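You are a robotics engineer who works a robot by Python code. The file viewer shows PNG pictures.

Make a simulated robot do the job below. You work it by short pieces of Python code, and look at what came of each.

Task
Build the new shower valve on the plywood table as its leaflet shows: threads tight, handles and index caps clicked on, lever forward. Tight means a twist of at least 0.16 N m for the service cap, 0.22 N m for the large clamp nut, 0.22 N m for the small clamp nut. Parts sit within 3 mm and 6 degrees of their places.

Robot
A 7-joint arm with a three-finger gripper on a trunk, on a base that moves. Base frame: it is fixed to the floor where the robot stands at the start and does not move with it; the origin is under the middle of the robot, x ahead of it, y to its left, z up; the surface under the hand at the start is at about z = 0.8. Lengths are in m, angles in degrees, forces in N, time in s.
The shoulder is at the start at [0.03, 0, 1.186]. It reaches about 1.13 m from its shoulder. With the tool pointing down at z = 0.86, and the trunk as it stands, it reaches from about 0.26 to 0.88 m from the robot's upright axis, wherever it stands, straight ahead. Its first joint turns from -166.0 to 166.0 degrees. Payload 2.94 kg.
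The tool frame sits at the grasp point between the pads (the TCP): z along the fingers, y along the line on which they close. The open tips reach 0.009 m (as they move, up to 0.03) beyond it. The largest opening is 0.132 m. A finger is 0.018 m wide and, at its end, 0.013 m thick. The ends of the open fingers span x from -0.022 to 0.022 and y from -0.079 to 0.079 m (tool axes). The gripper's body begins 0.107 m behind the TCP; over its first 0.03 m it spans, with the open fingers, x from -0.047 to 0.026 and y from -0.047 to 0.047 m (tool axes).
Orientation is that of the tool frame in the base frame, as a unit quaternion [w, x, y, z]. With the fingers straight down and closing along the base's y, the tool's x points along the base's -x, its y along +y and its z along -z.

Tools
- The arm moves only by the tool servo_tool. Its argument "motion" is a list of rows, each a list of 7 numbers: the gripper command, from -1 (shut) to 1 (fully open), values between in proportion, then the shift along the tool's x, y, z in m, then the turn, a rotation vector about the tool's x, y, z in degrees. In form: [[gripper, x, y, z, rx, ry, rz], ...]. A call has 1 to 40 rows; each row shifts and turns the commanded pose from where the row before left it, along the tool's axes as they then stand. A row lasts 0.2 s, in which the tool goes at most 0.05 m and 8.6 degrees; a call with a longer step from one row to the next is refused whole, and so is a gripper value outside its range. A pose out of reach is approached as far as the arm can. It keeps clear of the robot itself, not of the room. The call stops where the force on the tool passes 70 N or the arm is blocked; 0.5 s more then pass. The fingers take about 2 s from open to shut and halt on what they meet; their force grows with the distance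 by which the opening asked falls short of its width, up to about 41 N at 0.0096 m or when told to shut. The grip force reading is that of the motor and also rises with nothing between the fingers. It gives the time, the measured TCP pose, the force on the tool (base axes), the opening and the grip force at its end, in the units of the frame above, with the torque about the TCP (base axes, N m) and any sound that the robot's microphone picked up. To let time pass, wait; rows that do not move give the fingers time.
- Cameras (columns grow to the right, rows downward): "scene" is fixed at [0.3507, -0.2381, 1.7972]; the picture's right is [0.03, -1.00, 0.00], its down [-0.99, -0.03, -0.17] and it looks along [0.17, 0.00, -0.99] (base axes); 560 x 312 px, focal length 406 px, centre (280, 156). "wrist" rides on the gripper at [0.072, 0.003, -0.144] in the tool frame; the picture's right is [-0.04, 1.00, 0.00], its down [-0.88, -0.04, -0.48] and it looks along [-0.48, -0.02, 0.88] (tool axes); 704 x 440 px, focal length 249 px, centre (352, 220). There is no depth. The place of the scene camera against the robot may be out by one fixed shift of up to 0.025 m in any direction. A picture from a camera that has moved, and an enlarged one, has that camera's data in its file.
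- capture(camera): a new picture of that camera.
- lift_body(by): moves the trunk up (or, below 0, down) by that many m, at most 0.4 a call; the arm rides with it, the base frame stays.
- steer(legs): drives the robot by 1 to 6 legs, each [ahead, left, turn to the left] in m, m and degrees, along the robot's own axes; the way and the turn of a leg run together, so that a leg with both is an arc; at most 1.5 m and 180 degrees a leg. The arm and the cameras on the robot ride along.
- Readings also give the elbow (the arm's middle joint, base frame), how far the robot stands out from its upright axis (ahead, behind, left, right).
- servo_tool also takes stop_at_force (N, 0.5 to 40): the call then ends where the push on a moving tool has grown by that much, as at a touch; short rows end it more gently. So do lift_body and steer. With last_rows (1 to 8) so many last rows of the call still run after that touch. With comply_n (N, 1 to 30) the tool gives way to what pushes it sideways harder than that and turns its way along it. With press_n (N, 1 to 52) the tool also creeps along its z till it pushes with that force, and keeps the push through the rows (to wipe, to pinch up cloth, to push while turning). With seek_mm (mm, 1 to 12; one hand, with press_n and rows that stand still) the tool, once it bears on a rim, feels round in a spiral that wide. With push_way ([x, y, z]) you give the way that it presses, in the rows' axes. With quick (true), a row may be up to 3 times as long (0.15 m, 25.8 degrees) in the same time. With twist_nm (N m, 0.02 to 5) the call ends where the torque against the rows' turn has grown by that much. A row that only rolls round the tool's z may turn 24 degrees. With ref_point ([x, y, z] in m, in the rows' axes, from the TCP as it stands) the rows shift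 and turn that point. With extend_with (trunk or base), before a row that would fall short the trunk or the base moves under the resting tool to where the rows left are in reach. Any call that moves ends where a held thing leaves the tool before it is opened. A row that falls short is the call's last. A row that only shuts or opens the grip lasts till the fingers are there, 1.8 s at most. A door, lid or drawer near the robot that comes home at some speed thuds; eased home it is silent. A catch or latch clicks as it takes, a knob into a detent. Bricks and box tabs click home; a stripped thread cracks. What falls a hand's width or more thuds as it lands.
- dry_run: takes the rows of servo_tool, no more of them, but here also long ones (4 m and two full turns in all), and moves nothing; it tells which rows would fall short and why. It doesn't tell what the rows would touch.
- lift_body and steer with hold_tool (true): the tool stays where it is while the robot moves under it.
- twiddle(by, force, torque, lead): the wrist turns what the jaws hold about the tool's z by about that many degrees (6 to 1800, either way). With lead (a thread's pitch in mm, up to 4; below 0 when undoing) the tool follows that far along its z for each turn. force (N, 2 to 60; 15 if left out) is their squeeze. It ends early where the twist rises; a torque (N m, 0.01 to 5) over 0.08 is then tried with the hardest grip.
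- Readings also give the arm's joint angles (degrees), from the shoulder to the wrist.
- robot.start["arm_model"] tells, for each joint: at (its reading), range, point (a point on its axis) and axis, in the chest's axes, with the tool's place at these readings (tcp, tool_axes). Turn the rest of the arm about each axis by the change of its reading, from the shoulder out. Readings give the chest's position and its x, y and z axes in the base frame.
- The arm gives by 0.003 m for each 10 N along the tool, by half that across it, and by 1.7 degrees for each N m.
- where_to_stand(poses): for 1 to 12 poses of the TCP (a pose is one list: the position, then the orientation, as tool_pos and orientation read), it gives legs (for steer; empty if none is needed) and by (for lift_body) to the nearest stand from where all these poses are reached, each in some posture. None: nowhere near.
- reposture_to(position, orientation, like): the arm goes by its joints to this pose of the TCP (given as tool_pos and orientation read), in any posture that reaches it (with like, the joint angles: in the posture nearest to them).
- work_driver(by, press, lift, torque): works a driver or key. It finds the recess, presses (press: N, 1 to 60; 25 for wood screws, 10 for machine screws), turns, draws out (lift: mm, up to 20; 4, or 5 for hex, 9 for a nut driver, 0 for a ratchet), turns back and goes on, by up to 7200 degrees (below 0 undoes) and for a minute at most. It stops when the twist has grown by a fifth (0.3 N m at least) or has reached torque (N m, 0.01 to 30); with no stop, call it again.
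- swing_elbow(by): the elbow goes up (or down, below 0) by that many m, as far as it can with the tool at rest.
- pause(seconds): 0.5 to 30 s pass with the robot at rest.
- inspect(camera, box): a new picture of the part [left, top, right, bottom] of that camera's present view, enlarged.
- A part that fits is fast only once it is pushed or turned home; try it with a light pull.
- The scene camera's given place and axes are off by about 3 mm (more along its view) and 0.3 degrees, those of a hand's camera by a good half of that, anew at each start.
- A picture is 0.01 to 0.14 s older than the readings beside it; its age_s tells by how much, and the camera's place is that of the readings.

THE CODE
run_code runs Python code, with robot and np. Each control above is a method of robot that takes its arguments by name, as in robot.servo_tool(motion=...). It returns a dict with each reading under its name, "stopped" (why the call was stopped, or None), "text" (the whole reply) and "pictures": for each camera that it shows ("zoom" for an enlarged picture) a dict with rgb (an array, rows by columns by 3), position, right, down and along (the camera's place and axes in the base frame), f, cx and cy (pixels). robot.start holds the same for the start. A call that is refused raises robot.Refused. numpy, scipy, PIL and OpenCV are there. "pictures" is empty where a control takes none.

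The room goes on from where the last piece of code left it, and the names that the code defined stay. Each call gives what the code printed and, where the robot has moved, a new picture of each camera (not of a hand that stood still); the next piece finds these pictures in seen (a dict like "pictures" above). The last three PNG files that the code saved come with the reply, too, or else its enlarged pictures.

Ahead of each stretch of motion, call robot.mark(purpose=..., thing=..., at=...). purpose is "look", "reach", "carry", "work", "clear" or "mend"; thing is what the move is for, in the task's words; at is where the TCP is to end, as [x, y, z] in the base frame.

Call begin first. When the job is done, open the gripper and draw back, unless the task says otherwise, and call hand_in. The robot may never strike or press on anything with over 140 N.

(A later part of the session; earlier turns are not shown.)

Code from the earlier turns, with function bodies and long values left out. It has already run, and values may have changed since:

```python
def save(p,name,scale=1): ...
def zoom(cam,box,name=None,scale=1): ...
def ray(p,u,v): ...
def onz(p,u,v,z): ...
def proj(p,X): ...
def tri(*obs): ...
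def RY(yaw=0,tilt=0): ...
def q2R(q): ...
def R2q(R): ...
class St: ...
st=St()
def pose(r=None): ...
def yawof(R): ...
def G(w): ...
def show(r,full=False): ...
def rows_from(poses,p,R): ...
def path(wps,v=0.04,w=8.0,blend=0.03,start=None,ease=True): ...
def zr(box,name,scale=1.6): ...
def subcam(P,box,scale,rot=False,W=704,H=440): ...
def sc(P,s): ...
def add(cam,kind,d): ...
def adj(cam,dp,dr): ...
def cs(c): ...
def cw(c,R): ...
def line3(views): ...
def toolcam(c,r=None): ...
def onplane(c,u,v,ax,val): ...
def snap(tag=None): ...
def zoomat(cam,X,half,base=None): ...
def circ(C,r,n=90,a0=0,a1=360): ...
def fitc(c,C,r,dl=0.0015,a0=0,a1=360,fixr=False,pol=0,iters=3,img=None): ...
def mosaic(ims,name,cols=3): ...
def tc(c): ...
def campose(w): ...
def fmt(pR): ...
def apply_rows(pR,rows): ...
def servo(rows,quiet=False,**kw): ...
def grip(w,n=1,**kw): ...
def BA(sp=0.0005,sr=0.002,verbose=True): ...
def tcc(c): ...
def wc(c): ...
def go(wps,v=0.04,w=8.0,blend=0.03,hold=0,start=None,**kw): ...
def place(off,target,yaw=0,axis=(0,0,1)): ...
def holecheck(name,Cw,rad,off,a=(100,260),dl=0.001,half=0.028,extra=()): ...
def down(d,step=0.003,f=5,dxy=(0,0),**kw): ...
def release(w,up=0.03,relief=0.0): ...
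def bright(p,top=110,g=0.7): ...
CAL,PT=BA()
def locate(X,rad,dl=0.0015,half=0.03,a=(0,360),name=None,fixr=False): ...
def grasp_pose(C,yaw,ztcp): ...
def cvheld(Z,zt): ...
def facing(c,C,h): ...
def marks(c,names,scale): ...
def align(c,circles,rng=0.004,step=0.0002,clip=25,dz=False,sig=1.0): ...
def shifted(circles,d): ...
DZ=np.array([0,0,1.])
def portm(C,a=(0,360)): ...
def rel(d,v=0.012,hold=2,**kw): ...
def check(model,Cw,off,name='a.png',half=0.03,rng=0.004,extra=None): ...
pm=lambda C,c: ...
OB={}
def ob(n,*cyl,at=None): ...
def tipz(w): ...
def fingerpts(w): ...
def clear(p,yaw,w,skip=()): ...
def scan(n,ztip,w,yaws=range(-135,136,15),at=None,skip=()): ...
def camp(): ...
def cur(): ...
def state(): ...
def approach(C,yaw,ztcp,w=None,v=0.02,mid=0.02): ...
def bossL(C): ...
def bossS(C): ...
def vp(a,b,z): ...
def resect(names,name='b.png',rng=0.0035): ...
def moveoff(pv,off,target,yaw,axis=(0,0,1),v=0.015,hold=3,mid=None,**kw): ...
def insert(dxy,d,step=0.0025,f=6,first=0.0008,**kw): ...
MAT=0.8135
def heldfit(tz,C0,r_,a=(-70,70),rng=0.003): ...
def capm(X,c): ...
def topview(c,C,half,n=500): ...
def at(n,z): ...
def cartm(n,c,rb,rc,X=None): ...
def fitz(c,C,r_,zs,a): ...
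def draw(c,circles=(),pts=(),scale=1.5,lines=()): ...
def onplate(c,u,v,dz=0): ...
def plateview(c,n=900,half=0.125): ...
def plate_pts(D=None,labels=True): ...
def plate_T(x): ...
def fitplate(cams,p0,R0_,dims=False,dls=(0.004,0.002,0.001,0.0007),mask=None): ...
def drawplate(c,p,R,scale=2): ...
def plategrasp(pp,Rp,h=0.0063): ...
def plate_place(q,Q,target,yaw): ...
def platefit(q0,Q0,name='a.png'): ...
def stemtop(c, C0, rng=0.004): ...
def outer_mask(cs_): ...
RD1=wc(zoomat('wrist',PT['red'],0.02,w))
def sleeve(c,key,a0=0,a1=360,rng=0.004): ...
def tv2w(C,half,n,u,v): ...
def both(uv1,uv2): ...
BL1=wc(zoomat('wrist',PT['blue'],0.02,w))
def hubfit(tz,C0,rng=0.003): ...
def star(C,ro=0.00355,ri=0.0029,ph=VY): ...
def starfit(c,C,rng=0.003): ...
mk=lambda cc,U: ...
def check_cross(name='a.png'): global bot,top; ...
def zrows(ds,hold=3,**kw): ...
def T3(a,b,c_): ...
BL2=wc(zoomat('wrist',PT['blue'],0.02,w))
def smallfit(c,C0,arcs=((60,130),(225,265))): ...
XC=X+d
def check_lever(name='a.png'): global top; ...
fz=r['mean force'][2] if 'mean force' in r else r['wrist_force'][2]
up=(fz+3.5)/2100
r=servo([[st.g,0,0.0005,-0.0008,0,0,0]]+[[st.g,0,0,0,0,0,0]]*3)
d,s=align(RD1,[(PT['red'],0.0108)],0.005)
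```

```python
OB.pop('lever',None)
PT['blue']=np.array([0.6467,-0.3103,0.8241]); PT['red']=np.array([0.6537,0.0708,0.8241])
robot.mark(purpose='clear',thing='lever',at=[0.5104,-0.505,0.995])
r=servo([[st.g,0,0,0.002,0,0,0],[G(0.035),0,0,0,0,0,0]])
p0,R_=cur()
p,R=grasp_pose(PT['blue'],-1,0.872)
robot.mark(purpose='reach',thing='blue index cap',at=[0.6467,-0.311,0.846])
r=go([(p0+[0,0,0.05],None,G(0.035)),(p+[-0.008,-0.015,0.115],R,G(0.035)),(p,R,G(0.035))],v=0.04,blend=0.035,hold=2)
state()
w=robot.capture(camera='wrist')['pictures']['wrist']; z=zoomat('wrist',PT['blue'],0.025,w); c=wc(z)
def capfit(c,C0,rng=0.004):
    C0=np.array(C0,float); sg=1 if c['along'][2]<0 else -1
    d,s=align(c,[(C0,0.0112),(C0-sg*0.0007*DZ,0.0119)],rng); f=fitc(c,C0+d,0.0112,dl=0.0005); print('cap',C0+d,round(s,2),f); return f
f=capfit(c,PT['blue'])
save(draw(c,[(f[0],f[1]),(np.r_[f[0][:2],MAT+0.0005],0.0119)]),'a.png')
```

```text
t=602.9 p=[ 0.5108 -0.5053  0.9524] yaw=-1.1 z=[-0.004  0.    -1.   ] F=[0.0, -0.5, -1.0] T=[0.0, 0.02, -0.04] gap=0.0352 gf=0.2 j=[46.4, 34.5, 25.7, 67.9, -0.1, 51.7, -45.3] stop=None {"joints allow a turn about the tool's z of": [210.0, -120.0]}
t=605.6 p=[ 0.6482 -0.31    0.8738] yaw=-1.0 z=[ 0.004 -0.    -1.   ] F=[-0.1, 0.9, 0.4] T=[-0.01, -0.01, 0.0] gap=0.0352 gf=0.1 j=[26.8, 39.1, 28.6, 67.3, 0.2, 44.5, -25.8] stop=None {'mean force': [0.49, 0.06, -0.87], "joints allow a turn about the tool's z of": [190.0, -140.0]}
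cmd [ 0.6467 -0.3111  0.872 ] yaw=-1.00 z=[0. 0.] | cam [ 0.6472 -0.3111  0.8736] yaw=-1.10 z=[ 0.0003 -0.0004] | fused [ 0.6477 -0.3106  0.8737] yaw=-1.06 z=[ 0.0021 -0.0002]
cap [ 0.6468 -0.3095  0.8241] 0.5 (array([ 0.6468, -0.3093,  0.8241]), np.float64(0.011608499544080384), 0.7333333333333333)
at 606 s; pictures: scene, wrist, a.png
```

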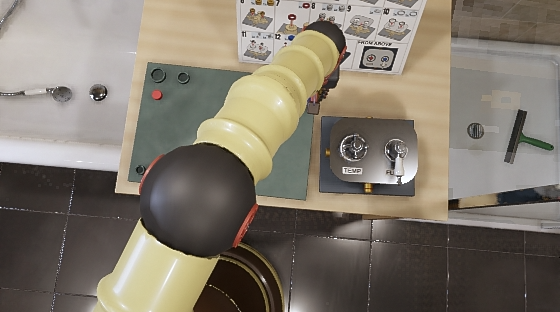

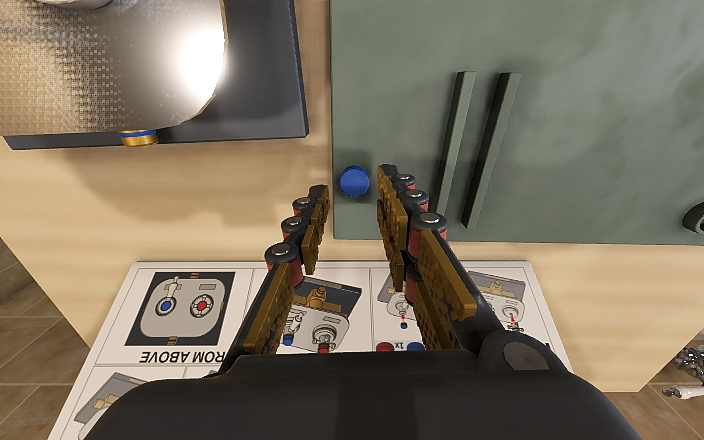

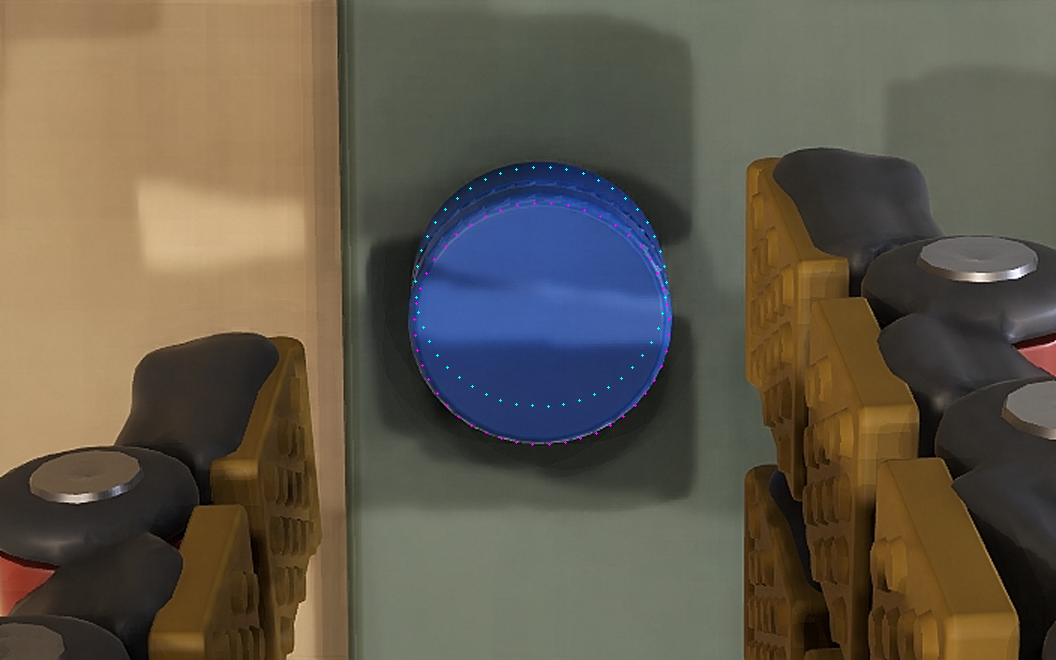

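```python
C1=f[0]+[-0.0004,0,0]
pc,Rc=camp(); pf,Rf=cur()
p,R=grasp_pose(C1,-1,0.8458); p[:2]+=(pf-pc)[:2]
r=go([(p+[0,0,0.012],R,G(0.0325)),(p,R,G(0.0325))],v=0.012,start=(pf,Rf),stop_at_force=2.5)
state()
def heldcap(tz,C0,name=None):
    C0=np.array(C0,float)
    m=[(C0,0.0111),(C0+[0,0,0.0008],0.0119,60,300),(C0+[0,0,0.0098],0.012,-45,45)]
    d,s=align(tz,m,0.002); print('held cap',C0+d,round(s,2))
    if name: save(draw(tz,shifted(m,d)),name)
    return C0+d
if not r['stopped']:
    r=grip(0.016)
    w=robot.capture(camera='wrist')['pictures']['wrist']; z=zoomat('wrist',C1,0.022,w); tz=tcc(z)
    ZT=cur()[0][2]-0.8241
    off=heldcap(tz,[0,0.0008,ZT],'b.png')
    if 0.021<r['finger_gap']<0.026:
        robot.mark(purpose='carry',thing='blue index cap',at=[0.511,-0.505,0.969])
        p0,R_=cur()
        p,R=place(off+[0,0,0.0105],[0.511,-0.5047,0.985],-1.2)
        r=go([(p0+[0,0,0.09],None,None),(np.array([0.60,-0.38,p[2]+0.002]),R,None),(p+[0,0,0.004],R,None),(p,R,None)],v=0.04,blend=0.035,hold=2)
        state()
        w=robot.capture(camera='wrist')['pictures']['wrist']; z=zoomat('wrist',[0.511,-0.5047,0.968],0.03,w); tz=tcc(z)
        off=heldcap(tz,off,'a.png')
```

```text
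t=607.2 p=[ 0.6485 -0.3092  0.8467] yaw=-1.0 z=[ 0.002 -0.002 -1.   ] F=[-0.1, 0.6, -0.5] T=[0.01, -0.04, -0.03] gap=0.0326 gf=0.0 j=[26.7, 41.2, 29.3, 66.6, -0.1, 42.3, -25.5] stop=None {"joints allow a turn about the tool's z of": [190.0, -140.0]}
cmd [ 0.6469 -0.3096  0.8458] yaw=-1.00 z=[-0. -0.] | cam [ 0.6486 -0.311   0.8453] yaw=-1.10 z=[ 0.0009 -0.0036] | fused [ 0.6485 -0.3101  0.846 ] yaw=-1.07 z=[ 0.0015 -0.0028]
t=608.2 p=[ 0.6483 -0.3091  0.847 ] yaw=-1.0 z=[ 0.002 -0.002 -1.   ] F=[0.2, -0.5, 0.0] T=[0.01, 0.0, -0.02] gap=0.0231 gf=26.1 j=[26.7, 41.2, 29.3, 66.5, -0.1, 42.5, -25.6] stop=None {'mean force': [-0.17, -0.18, 0.31], "joints allow a turn about the tool's z of": [190.0, -140.0]}
held cap [-0.0006  0.0006  0.0222] 0.36
t=611.0 p=[ 0.5093 -0.5048  1.0187] yaw=-1.0 z=[-0.    -0.002 -1.   ] F=[0.5, 0.0, 0.6] T=[-0.01, 0.01, -0.01] gap=0.0231 gf=26.3 j=[46.6, 30.5, 23.6, 68.7, 0.0, 56.6, -45.5] stop=None {'mean force': [-0.56, 0.05, -0.07], "joints allow a turn about the tool's z of": [210.0, -120.0]}
cmd [ 0.5104 -0.5053  1.0177] yaw=-1.20 z=[-0.  0.] | cam [ 0.5087 -0.5053  1.0184] yaw=-1.10 z=[-0.0021 -0.0057] | fused [ 0.509  -0.5051  1.0185] yaw=-1.06 z=[-0.0011 -0.0039]
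held cap [-0.0002  0.0005  0.0222] 0.36
at 611 s; pictures: scene, wrist, b.png, a.png
```

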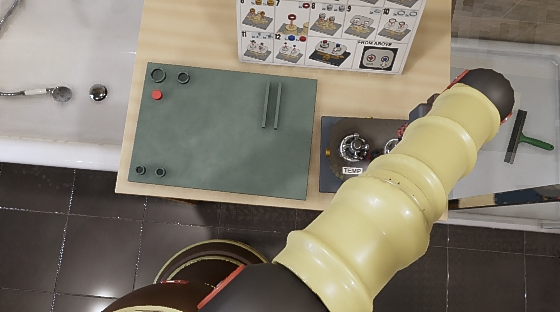

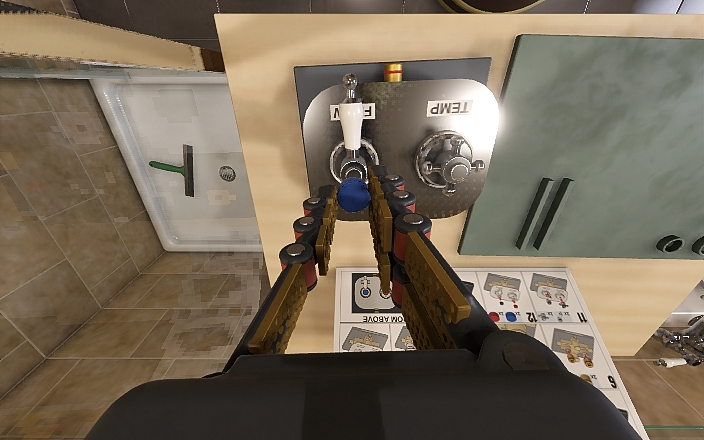

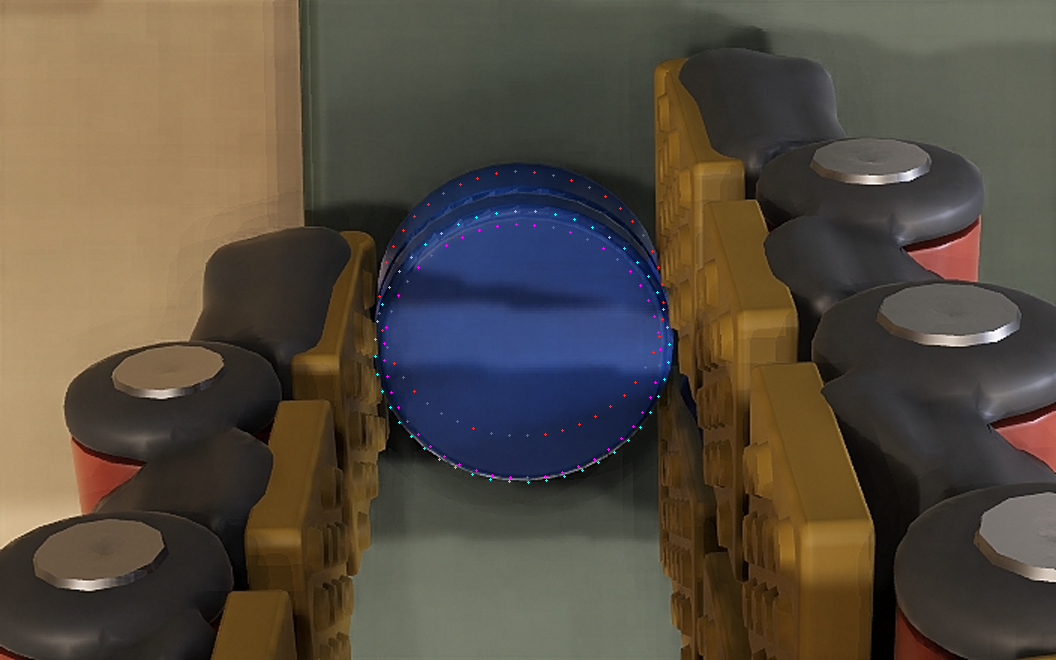

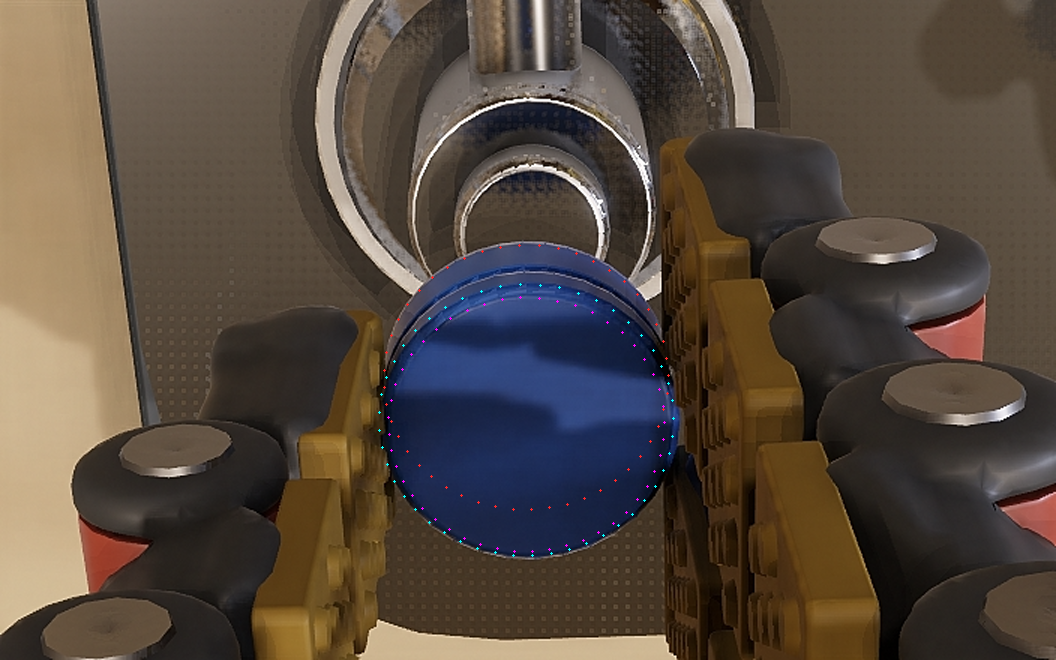

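```python
off=np.array([-0.0004,0.0006,0.0222]); offb=off+[0,0,0.0105]
c=wc(z); X=np.array([0.511,-0.5047,0.9432])
m=[(X,0.0068,90,270),(X-0.0061*DZ,0.0122,85,275)]
d,s=align(c,m,0.003); XLv=X+d; print(XLv,s, fitc(c,XLv-0.0061*DZ,0.0122,dl=0.0005,a0=85,a1=275))
save(draw(c,shifted(m,d)),'b.png')
Cs,Cr=smallfit(c,XLv,((120,150),(210,280)))
zc=zoomat('wrist',[0.512,-0.408,0.935],0.036,w); cc=wc(zc)
d,s=align(cc,[(XC,0.0068),(XC-0.0061*DZ,0.0121)],0.004); XC=XC+d; print('cross top',XC,s)
DSS=XLv[:2]-Cs[:2]; DRS=XLv[:2]-Cr[:2]; DCS=XLv[:2]-XC[:2]; print(DSS,DRS,DCS)
r=moveoff(camp(),offb,[*XLv[:2],0.9467],-1.2,v=0.018,mid=0.018,hold=2)
def check_blue(name='a.png'):
    w=robot.capture(camera='wrist')['pictures']['wrist']; pc,Rc=camp()
    z2=zoomat('wrist',[0.506,-0.504,0.925],0.038,w); c=wc(z2)
    s1,r1=smallfit(c,Cs,((130,150),(210,235)))
    zc=zoomat('wrist',[0.512,-0.408,0.935],0.036,w); cc=wc(zc)
    d,s=align(cc,[(XC,0.0068),(XC-0.0061*DZ,0.0121)],0.004); print('cross top',XC+d,round(s,2))
    Xb=pc+Rc.apply(offb); print('bottom',Xb,'need',s1[:2]+DSS-Xb[:2],r1[:2]+DRS-Xb[:2],XC[:2]+d[:2]+DCS-Xb[:2])
    save(draw(c,[(s1,0.0199),(r1,0.0258),(np.r_[XC[:2]+d[:2]+DCS,0.9371],0.0122),(Xb+0.0105*DZ,0.0112)]),name)
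check_blue()
```

```text
[ 0.5108 -0.5046  0.9432] 0.9909943128481966 (array([ 0.5107, -0.5046,  0.9371]), np.float64(0.012114923395356565), 1.0)
sleeve [ 0.5109 -0.5041  0.91  ] 0.5 ring [ 0.512  -0.5044  0.9005] 0.38
cross top [ 0.5128 -0.409   0.9435] 0.7806950682717221
[-0.     -0.0005] [-0.0012 -0.0002] [-0.002  -0.0956]
t=612.3 p=[ 0.5097 -0.5044  0.9778] yaw=-1.1 z=[ 0.0001  0.008  -1.    ] F=[0.0, -0.9, 0.0] T=[-0.01, 0.0, 0.03] gap=0.0231 gf=26.5 j=[46.6, 33.1, 24.8, 68.1, 0.4, 53.8, -45.8] stop=None {'mean force': [0.22, 0.35, -0.17], "joints allow a turn about the tool's z of": [210.0, -120.0]}
sleeve [ 0.5114 -0.5033  0.91  ] 0.67 ring [ 0.5114 -0.5038  0.9005] 0.73
cross top [ 0.5131 -0.4084  0.9435] 0.83
bottom [ 0.5107 -0.5041  0.945 ] need [0.0006 0.0004] [-0.0005  0.0002] [0.0004 0.0001]
at 612 s; pictures: scene, wrist, b.png, a.png
```

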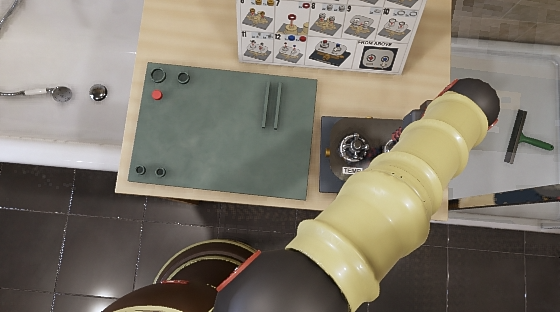

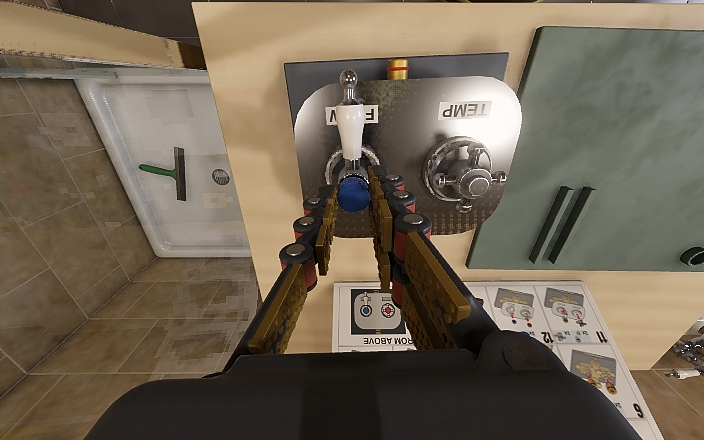

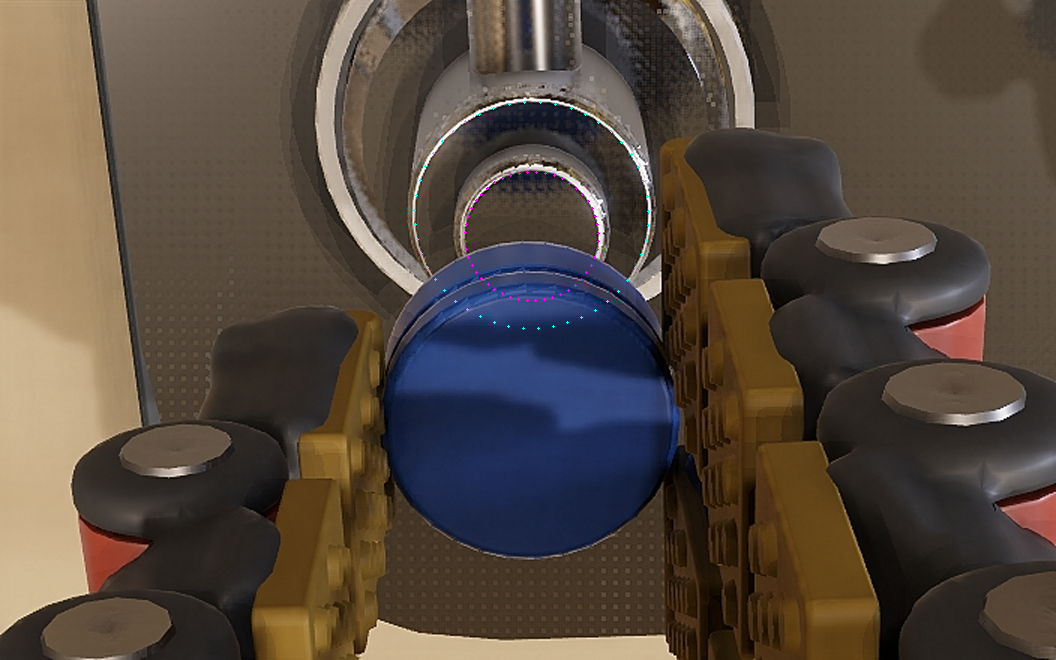

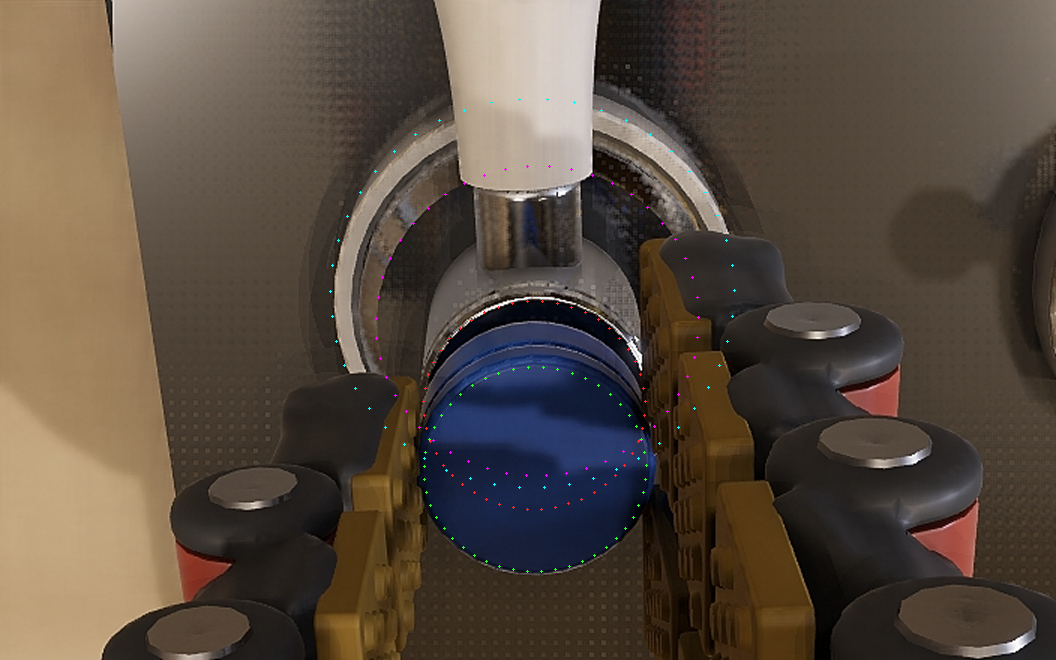

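```python
r=insert([0.0003,0.0002],0.0110,step=0.002,f=8,first=0.0005)
state(); check_blue()
```

```text
t=613.9 p=[ 0.5123 -0.5034  0.97  ] yaw=-1.1 z=[ 0.0001  0.008  -1.    ] F=[0.1, 0.3, 3.9] T=[0.02, -0.01, -0.02] gap=0.0231 gf=26.3 j=[46.6, 33.7, 25.1, 67.9, 0.5, 53.2, -45.8] stop=None {"joints allow a turn about the tool's z of": [210.0, -120.0]}
cmd [ 0.5103 -0.5045  0.9667] yaw=-1.15 z=[0.0006 0.0077] | cam [ 0.5105 -0.5068  0.9683] yaw=-1.17 z=[-0.002   0.0049] | fused [ 0.5114 -0.5051  0.9692] yaw=-1.16 z=[-0.001   0.0065]
sleeve [ 0.5102 -0.5055  0.91  ] 0.67 ring [ 0.5103 -0.5061  0.9005] 0.75
cross top [ 0.5116 -0.4114  0.9435] 0.78
bottom [ 0.5109 -0.506   0.9356] need [-0.0007  0.    ] [-0.0018 -0.0003] [-0.0012 -0.001 ]
at 614 s; pictures: scene, wrist, a.png
```

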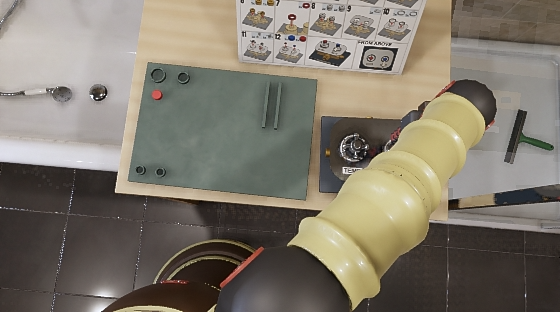

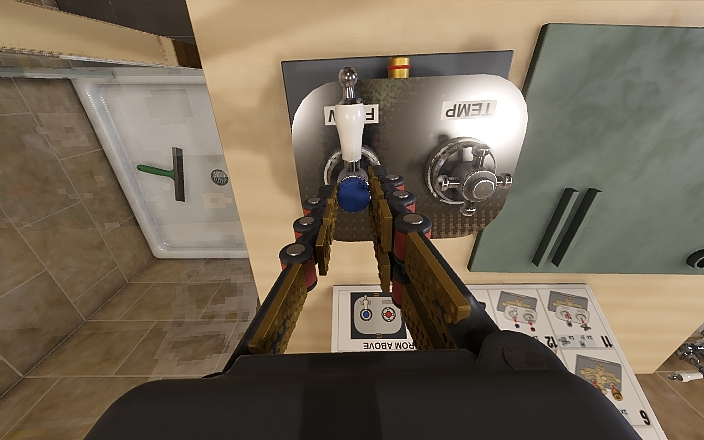

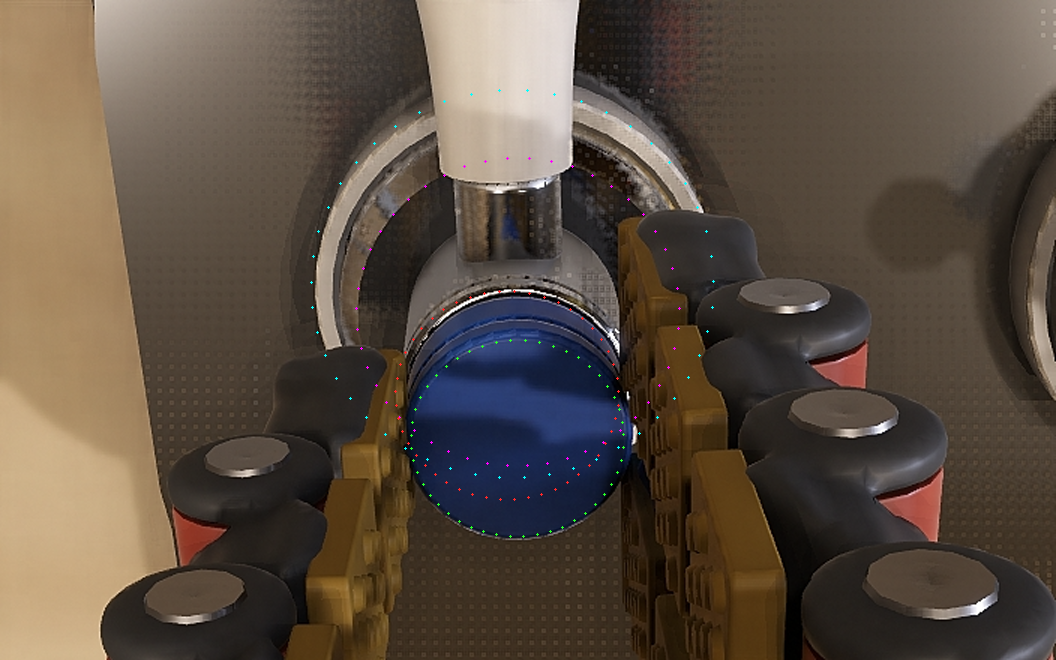

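```python
robot.mark(purpose='work',thing='blue index cap',at=[0.511,-0.505,0.969])
r=zrows([0.001,0.001,0.001],3); state(); check_blue()
```

```text
t=615.2 p=[ 0.5128 -0.5057  0.9676] yaw=-1.1 z=[ 0.0001  0.01   -1.    ] F=[-0.9, 2.8, 8.3] T=[0.14, 0.06, -0.05] gap=0.0231 gf=25.8 j=[46.6, 34.2, 24.9, 67.5, 0.6, 53.5, -45.8] stop=None {'mean force': [-1.1, 1.98, 9.86], "joints allow a turn about the tool's z of": [210.0, -120.0], 'heard': 'snap'}
cmd [ 0.5103 -0.5045  0.9637] yaw=-1.15 z=[0.0006 0.0077] | cam [ 0.5113 -0.5059  0.9681] yaw=-1.20 z=[-0.0012  0.0094] | fused [ 0.5121 -0.5058  0.9678] yaw=-1.17 z=[-0.0006  0.0097]
sleeve [ 0.5109 -0.5045  0.91  ] 0.63 ring [ 0.511  -0.5051  0.9005] 0.69
cross top [ 0.5127 -0.4096  0.9435] 0.82
bottom [ 0.5117 -0.505   0.9354] need [-0.0008 -0.    ] [-0.0019 -0.0003] [-0.001  -0.0003]
at 615 s; pictures: scene, wrist, a.png
```

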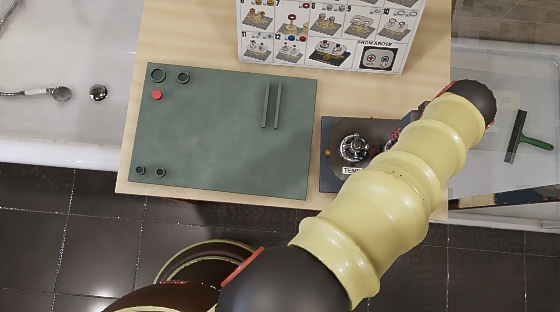

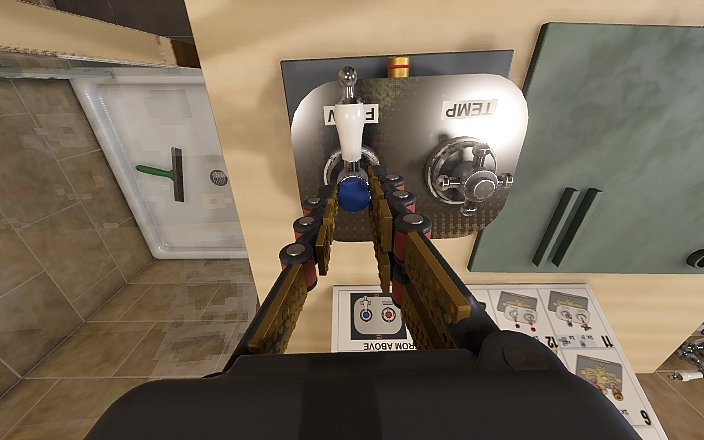

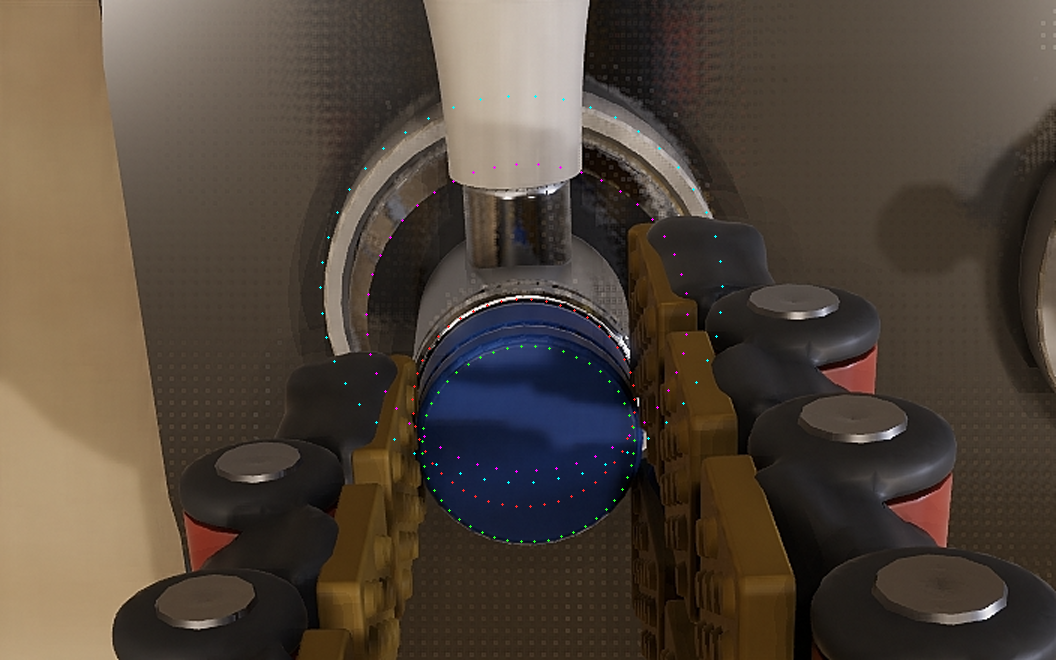

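```python
r=zrows([-0.0018,-0.0018,-0.0012,-0.0009],3); state(); check_blue()
```

```text
t=616.7 p=[ 0.5127 -0.5057  0.9676] yaw=-1.1 z=[ 0.0021  0.01   -0.9999] F=[4.3, -0.4, -2.2] T=[0.07, -0.13, -0.03] gap=0.0231 gf=26.6 j=[46.7, 33.6, 25.2, 68.1, 0.8, 53.0, -46.0] stop=None {'mean force': [3.33, 0.12, -1.82], "joints allow a turn about the tool's z of": [210.0, -120.0]}
cmd [ 0.5103 -0.5045  0.9694] yaw=-1.15 z=[0.0006 0.0077] | cam [ 0.5118 -0.5043  0.9672] yaw=-1.15 z=[0.0017 0.0101] | fused [ 0.5122 -0.505   0.9674] yaw=-1.15 z=[0.0019 0.01  ]
sleeve [ 0.5112 -0.5028  0.91  ] 0.66 ring [ 0.5113 -0.5034  0.9005] 0.72
cross top [ 0.5125 -0.4086  0.9435] 0.78
bottom [ 0.5122 -0.5034  0.9345] need [-0.001   0.0001] [-0.0021 -0.0001] [-0.0017 -0.0008]
at 617 s; pictures: scene, wrist, a.png
```

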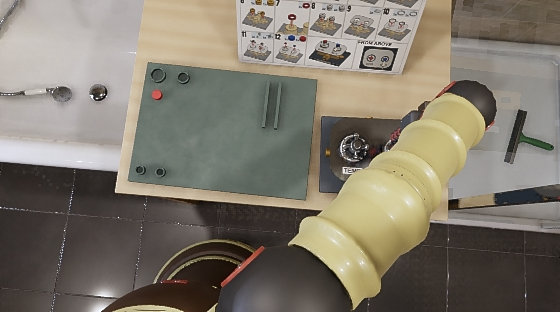

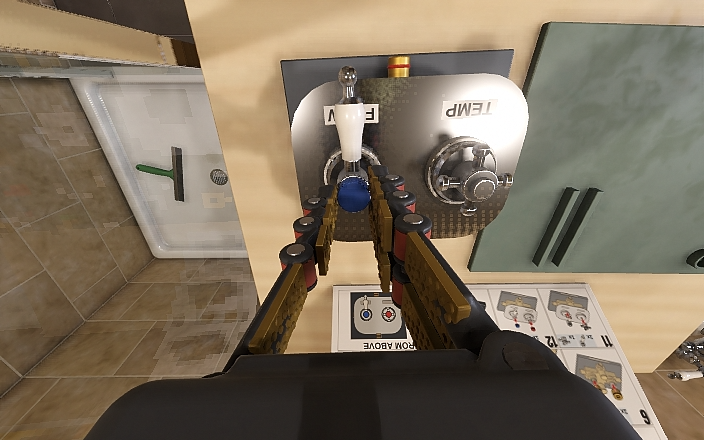

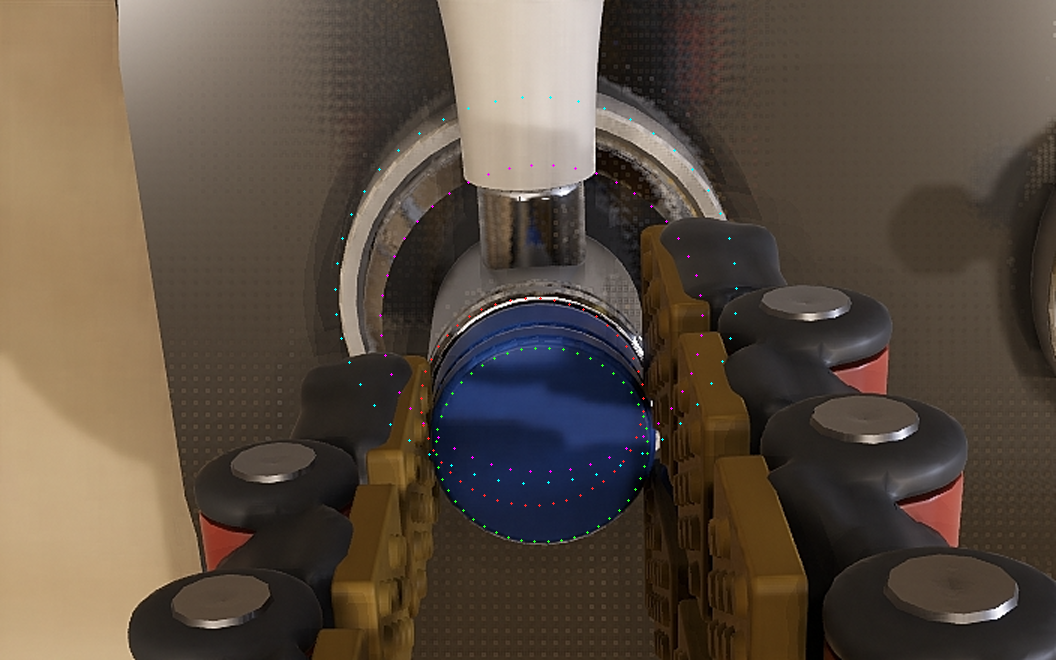

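```python
r=servo([[st.g,-0.0004,0,-0.0003,0,0,0]]+[[st.g,0,0,0,0,0,0]]*3); state()
```

```text
t=617.6 p=[ 0.5128 -0.5058  0.9677] yaw=-1.1 z=[ 0.0001  0.01   -1.    ] F=[2.1, 0.5, -5.1] T=[0.02, -0.03, -0.03] gap=0.0231 gf=26.1 j=[46.6, 33.6, 25.1, 68.1, 0.6, 53.1, -45.9] stop=None {'mean force': [1.91, -0.16, -4.46], "joints allow a turn about the tool's z of": [210.0, -120.0]}
cmd [ 0.5107 -0.5045  0.9697] yaw=-1.15 z=[0.0006 0.0077] | cam [ 0.5115 -0.5054  0.9673] yaw=-1.17 z=[-0.0003  0.0069] | fused [ 0.5121 -0.5056  0.9675] yaw=-1.16 z=[-0.0001  0.0084]
at 618 s; pictures: scene, wrist
```

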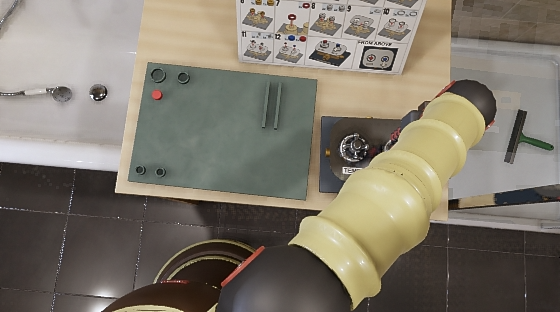

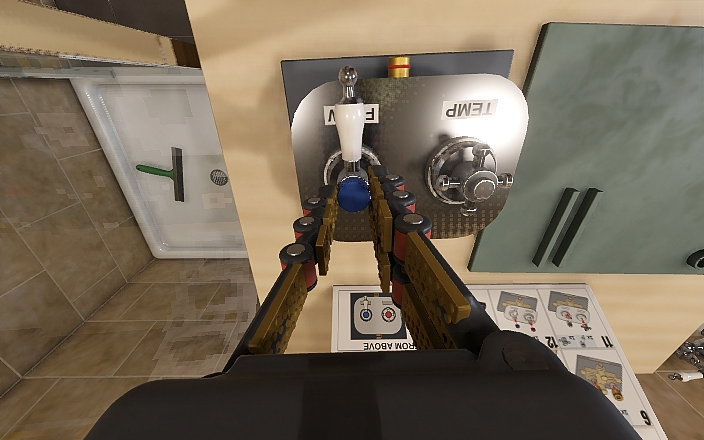

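```python
OB.pop('blue',None)
robot.mark(purpose='clear',thing='blue index cap',at=[0.512,-0.505,1.0])
r=servo([[st.g,0,0,0.0014,0,0,0],[G(0.034),0,0,0,0,0,0]])
p0,R_=cur()
p,R=grasp_pose(PT['red'],5,0.872)
robot.mark(purpose='reach',thing='red index cap',at=[0.6537,0.070,0.846])
r=go([(p0+[0,0,0.04],None,G(0.034)),(np.array([0.565,-0.33,1.0]),RY(1),None),(p+[-0.01,-0.04,0.055],R,G(0.035)),(p,R,G(0.035))],v=0.045,blend=0.03,hold=2)
state()
w=robot.capture(camera='wrist')['pictures']['wrist']; z=zoomat('wrist',PT['red'],0.025,w); c=wc(z)
C0=PT['red']; m=[(C0,0.0111),(C0-0.0008*DZ,0.0119,-120,120),(C0-0.0105*DZ,0.012,140,230)]
d,s=align(c,m,0.004); print(C0+d,s); C1=C0+d
save(draw(c,shifted(m,d)),'a.png')
```

```text
t=618.8 p=[ 0.5125 -0.5062  0.9681] yaw=-1.5 z=[ 0.0021  0.01   -0.9999] F=[0.6, 0.8, -0.4] T=[-0.02, 0.0, 0.02] gap=0.0345 gf=0.0 j=[46.6, 33.9, 25.0, 67.8, 0.6, 53.4, -45.4] stop=None {"joints allow a turn about the tool's z of": [210.0, -120.0]}
t=623.2 p=[0.6515 0.0716 0.8704] yaw=5.3 z=[ 0.0083 -0.0056 -1.    ] F=[0.1, -0.6, 0.6] T=[0.01, 0.01, 0.0] gap=0.0345 gf=0.1 j=[-6.5, 30.2, 34.0, 77.9, -0.5, 37.4, 1.6] stop=None {'mean force': [0.18, 0.31, -0.19], "joints allow a turn about the tool's z of": [170.0, -170.0]}
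cmd [0.6538 0.07   0.872 ] yaw=5.00 z=[-0. -0.] | cam [0.6515 0.0711 0.8691] yaw=5.36 z=[ 0.0022 -0.0042] | fused [0.6515 0.0713 0.8698] yaw=5.32 z=[ 0.0052 -0.0049]
[0.6545 0.0722 0.8241] 0.4480547451171402
at 623 s; pictures: scene, wrist, a.png
```

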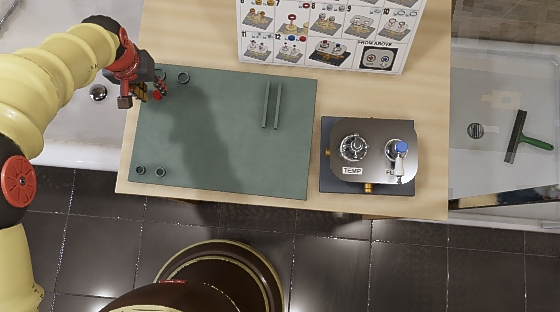

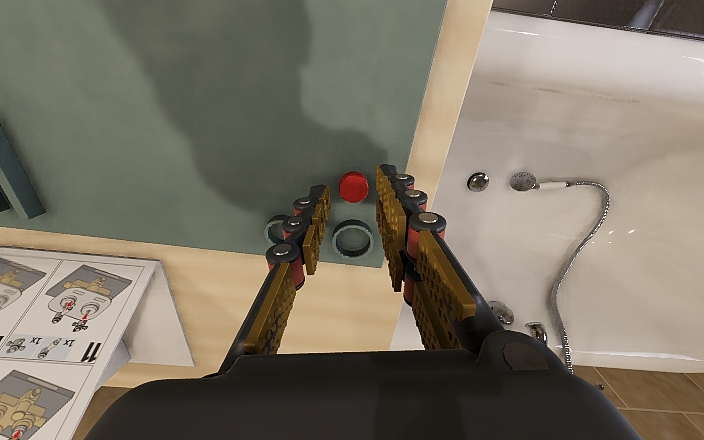

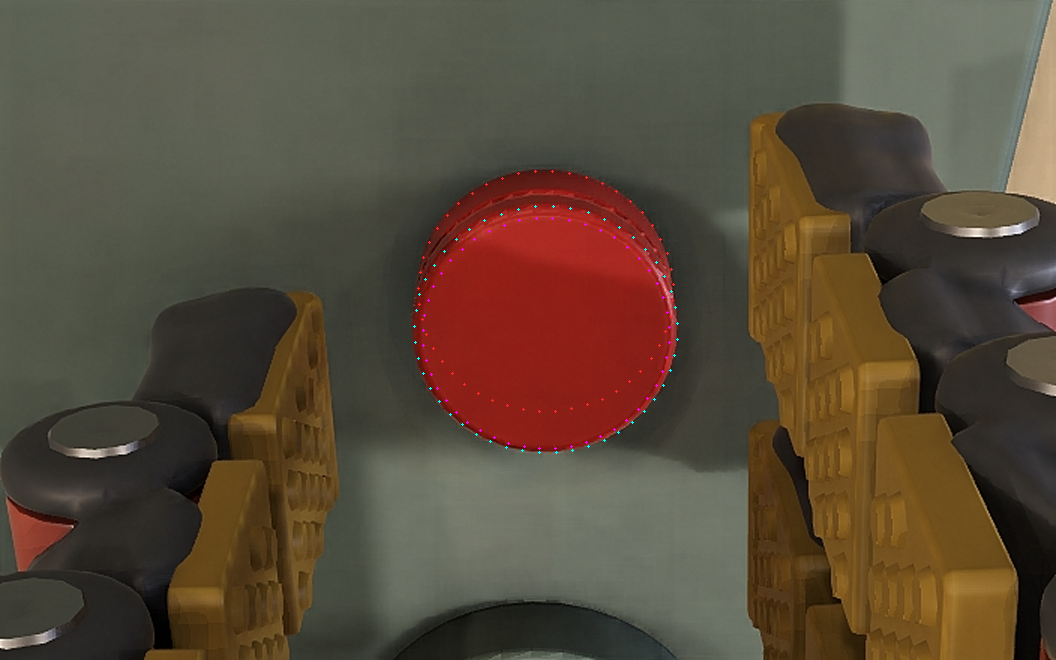

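```python
pc,Rc=camp(); pf,Rf=cur()
p,R=grasp_pose(C1,5,0.8460); p[:2]+=(pf-pc)[:2]
r=go([(p+[0,0,0.012],R,G(0.0325)),(p,R,G(0.0325))],v=0.012,start=(pf,Rf),stop_at_force=2.5)
state()
def heldcap(tz,C0,name=None):
    C0=np.array(C0,float)
    m=[(C0,0.0111),(C0+[0,0,0.0008],0.0119,60,300),(C0+[0,0,0.0108],0.012,-45,45)]
    d,s=align(tz,m,0.002); print('held cap',C0+d,round(s,2))
    if name: save(draw(tz,shifted(m,d)),name)
    return C0+d
if not r['stopped']:
    r=grip(0.016)
    w=robot.capture(camera='wrist')['pictures']['wrist']; z=zoomat('wrist',C1,0.022,w); tz=tcc(z)
    ZT=cur()[0][2]-0.8241
    off=heldcap(tz,[0,0.0008,ZT],'b.png')
    if 0.021<r['finger_gap']<0.026:
        robot.mark(purpose='carry',thing='red index cap',at=[0.5125,-0.409,0.969])
        p0,R_=cur()
        p,R=place(off+[0,0,0.0108],[0.5125,-0.4088,0.985],-1.2)
        r=go([(p0+[0,0,0.07],None,None),(np.array([0.545,-0.29,p[2]+0.002]),R,None),(p+[0,0,0.004],R,None),(p,R,None)],v=0.045,blend=0.035,hold=2)
        state()
        w=robot.capture(camera='wrist')['pictures']['wrist']; z=zoomat('wrist',[0.5125,-0.409,0.968],0.03,w); tz=tcc(z)
        off=heldcap(tz,off,'a.png')
```

```text
t=624.8 p=[0.6554 0.0701 0.8464] yaw=4.9 z=[-0.0001  0.002  -1.    ] F=[1.0, -0.1, -0.2] T=[0.02, -0.02, -0.02] gap=0.033 gf=0.0 j=[-6.4, 32.8, 34.2, 76.3, 0.0, 36.4, 1.4] stop=None {"joints allow a turn about the tool's z of": [170.0, -170.0]}
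cmd [0.6546 0.0717 0.846 ] yaw=5.00 z=[-0.  0.] | cam [0.6559 0.0702 0.8467] yaw=5.04 z=[-0.0022 -0.0011] | fused [0.6556 0.0702 0.8466] yaw=4.98 z=[-0.0012  0.0005]
t=625.8 p=[0.6565 0.0713 0.8467] yaw=4.9 z=[ 0.  0. -1.] F=[0.3, 0.2, -0.3] T=[0.01, 0.0, 0.02] gap=0.0232 gf=25.4 j=[-6.4, 32.9, 34.2, 76.2, -0.1, 36.4, 1.5] stop=None {'mean force': [0.01, -0.25, -0.26], "joints allow a turn about the tool's z of": [170.0, -170.0]}
held cap [0.0001 0.0008 0.0225] 0.32
t=629.9 p=[ 0.5117 -0.4093  1.0177] yaw=-1.1 z=[-0.002  0.    -1.   ] F=[0.8, -0.3, -1.0] T=[-0.01, 0.0, 0.03] gap=0.0232 gf=25.3 j=[40.5, 21.1, 27.9, 79.4, 0.0, 51.4, -39.3] stop=None {'mean force': [0.24, -0.17, 0.2], "joints allow a turn about the tool's z of": [210.0, -130.0]}
cmd [ 0.5126 -0.4096  1.0183] yaw=-1.20 z=[-0. -0.] | cam [ 0.511  -0.4086  1.0158] yaw=-1.18 z=[-0.0026 -0.0024] | fused [ 0.5113 -0.409   1.0168] yaw=-1.16 z=[-0.0023 -0.0012]
held cap [0.0001 0.0008 0.0225] 0.42
at 630 s; pictures: scene, wrist, b.png, a.png
```

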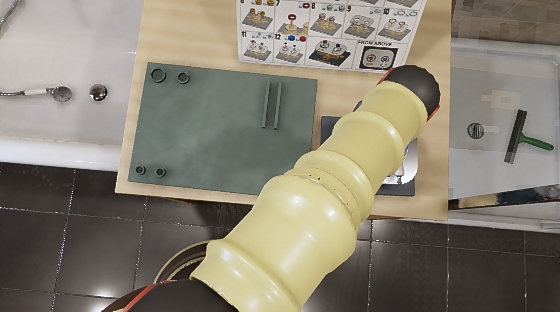

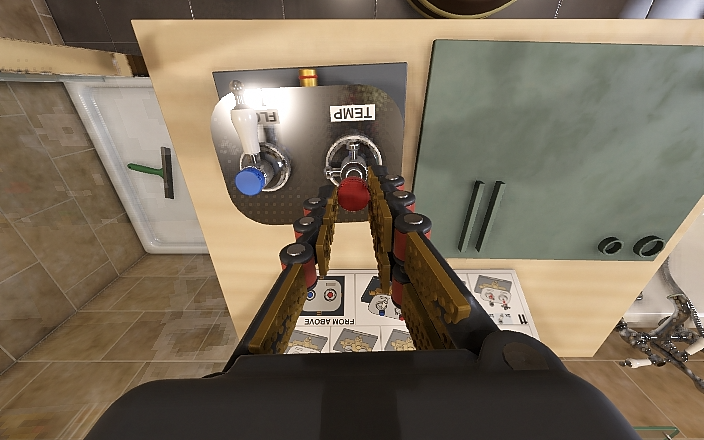

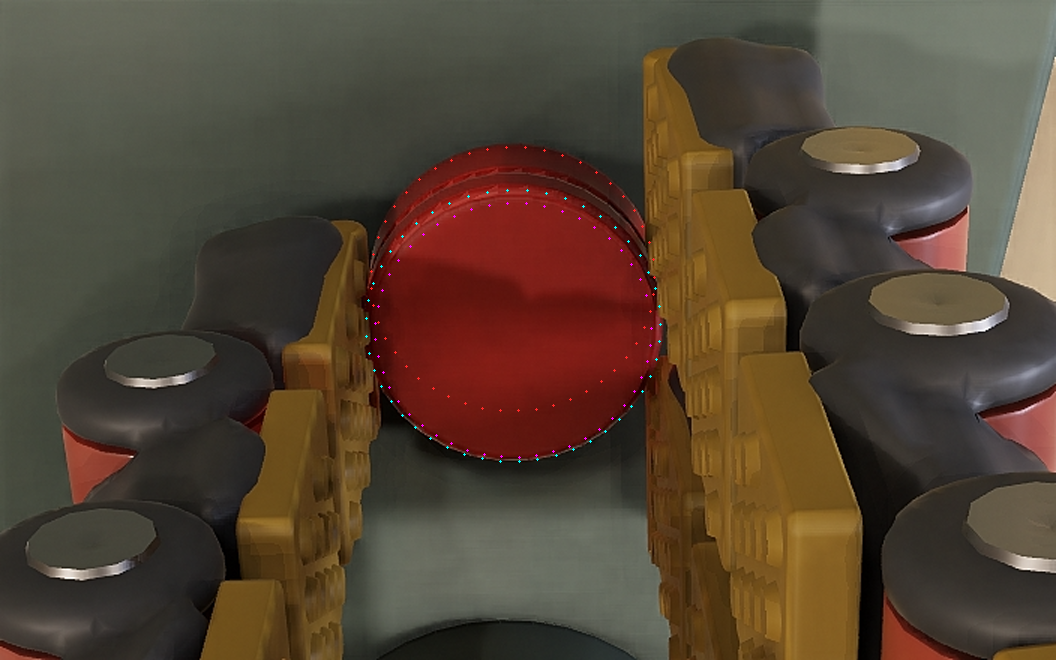

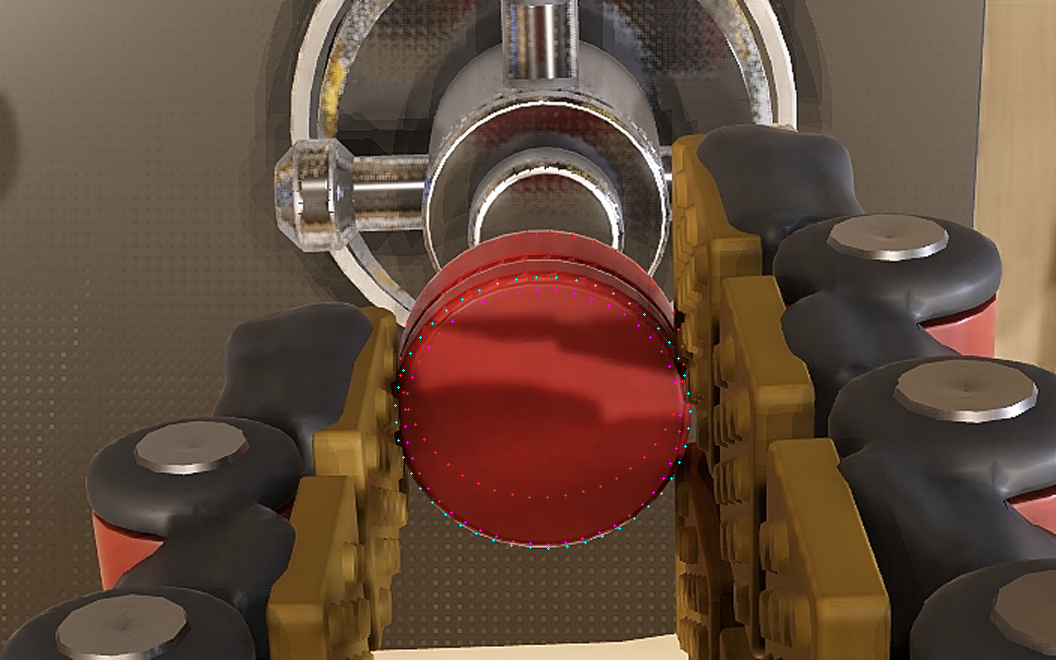

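```python
off=np.array([0.0002,0.0008,0.0225]); offb=off+[0,0,0.0108]
c=wc(z); X=np.array([0.5125,-0.4088,0.9432])
m=[(X,0.0068,105,255),(X-0.0061*DZ,0.0122,95,275)]
d,s=align(c,m,0.003); XR=X+d; print(XR,s, fitc(c,XR-0.0061*DZ,0.0122,dl=0.0005,a0=95,a1=275))
save(draw(c,shifted(m,d)),'b.png')
r=moveoff(camp(),offb,[*XR[:2],0.9472],-1.2,v=0.018,mid=0.018,hold=2)
def check_red(name='a.png'):
    w=robot.capture(camera='wrist')['pictures']['wrist']; pc,Rc=camp()
    z2=zoomat('wrist',[0.508,-0.408,0.935],0.03,w); c=wc(z2)
    Xb=pc+Rc.apply(offb)
    C0=np.r_[Xb[:2],0.9371]
    m=[(C0,0.0122,140,220),(np.r_[Xb[:2],0.9115],0.0125,120,150),(np.r_[Xb[:2],0.9115],0.0125,210,240)]
    d,s=align(c,m,0.0018,0.0001); print('bottom',Xb,'need',d[:2],round(s,2))
    save(draw(c,shifted(m[:2],d)+[(Xb+0.0108*DZ,0.0112)]),name)
    return d
d=check_red()
```

```text
[ 0.513  -0.4075  0.9432] 0.9701874032532698 (array([ 0.5128, -0.4075,  0.9371]), np.float64(0.01200068777209944), 1.0)
t=631.0 p=[ 0.5134 -0.4075  0.982 ] yaw=-1.3 z=[ 0.008   0.0019 -1.    ] F=[-0.4, 0.0, 0.3] T=[-0.03, 0.01, -0.02] gap=0.0232 gf=25.1 j=[40.4, 23.0, 29.4, 79.4, 0.5, 47.7, -39.6] stop=None {'mean force': [0.4, 0.06, 0.3], "joints allow a turn about the tool's z of": [210.0, -130.0]}
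bottom [ 0.5125 -0.4077  0.949 ] need [-0.0003 -0.0006] 0.78
at 631 s; pictures: scene, wrist, b.png, a.png
```

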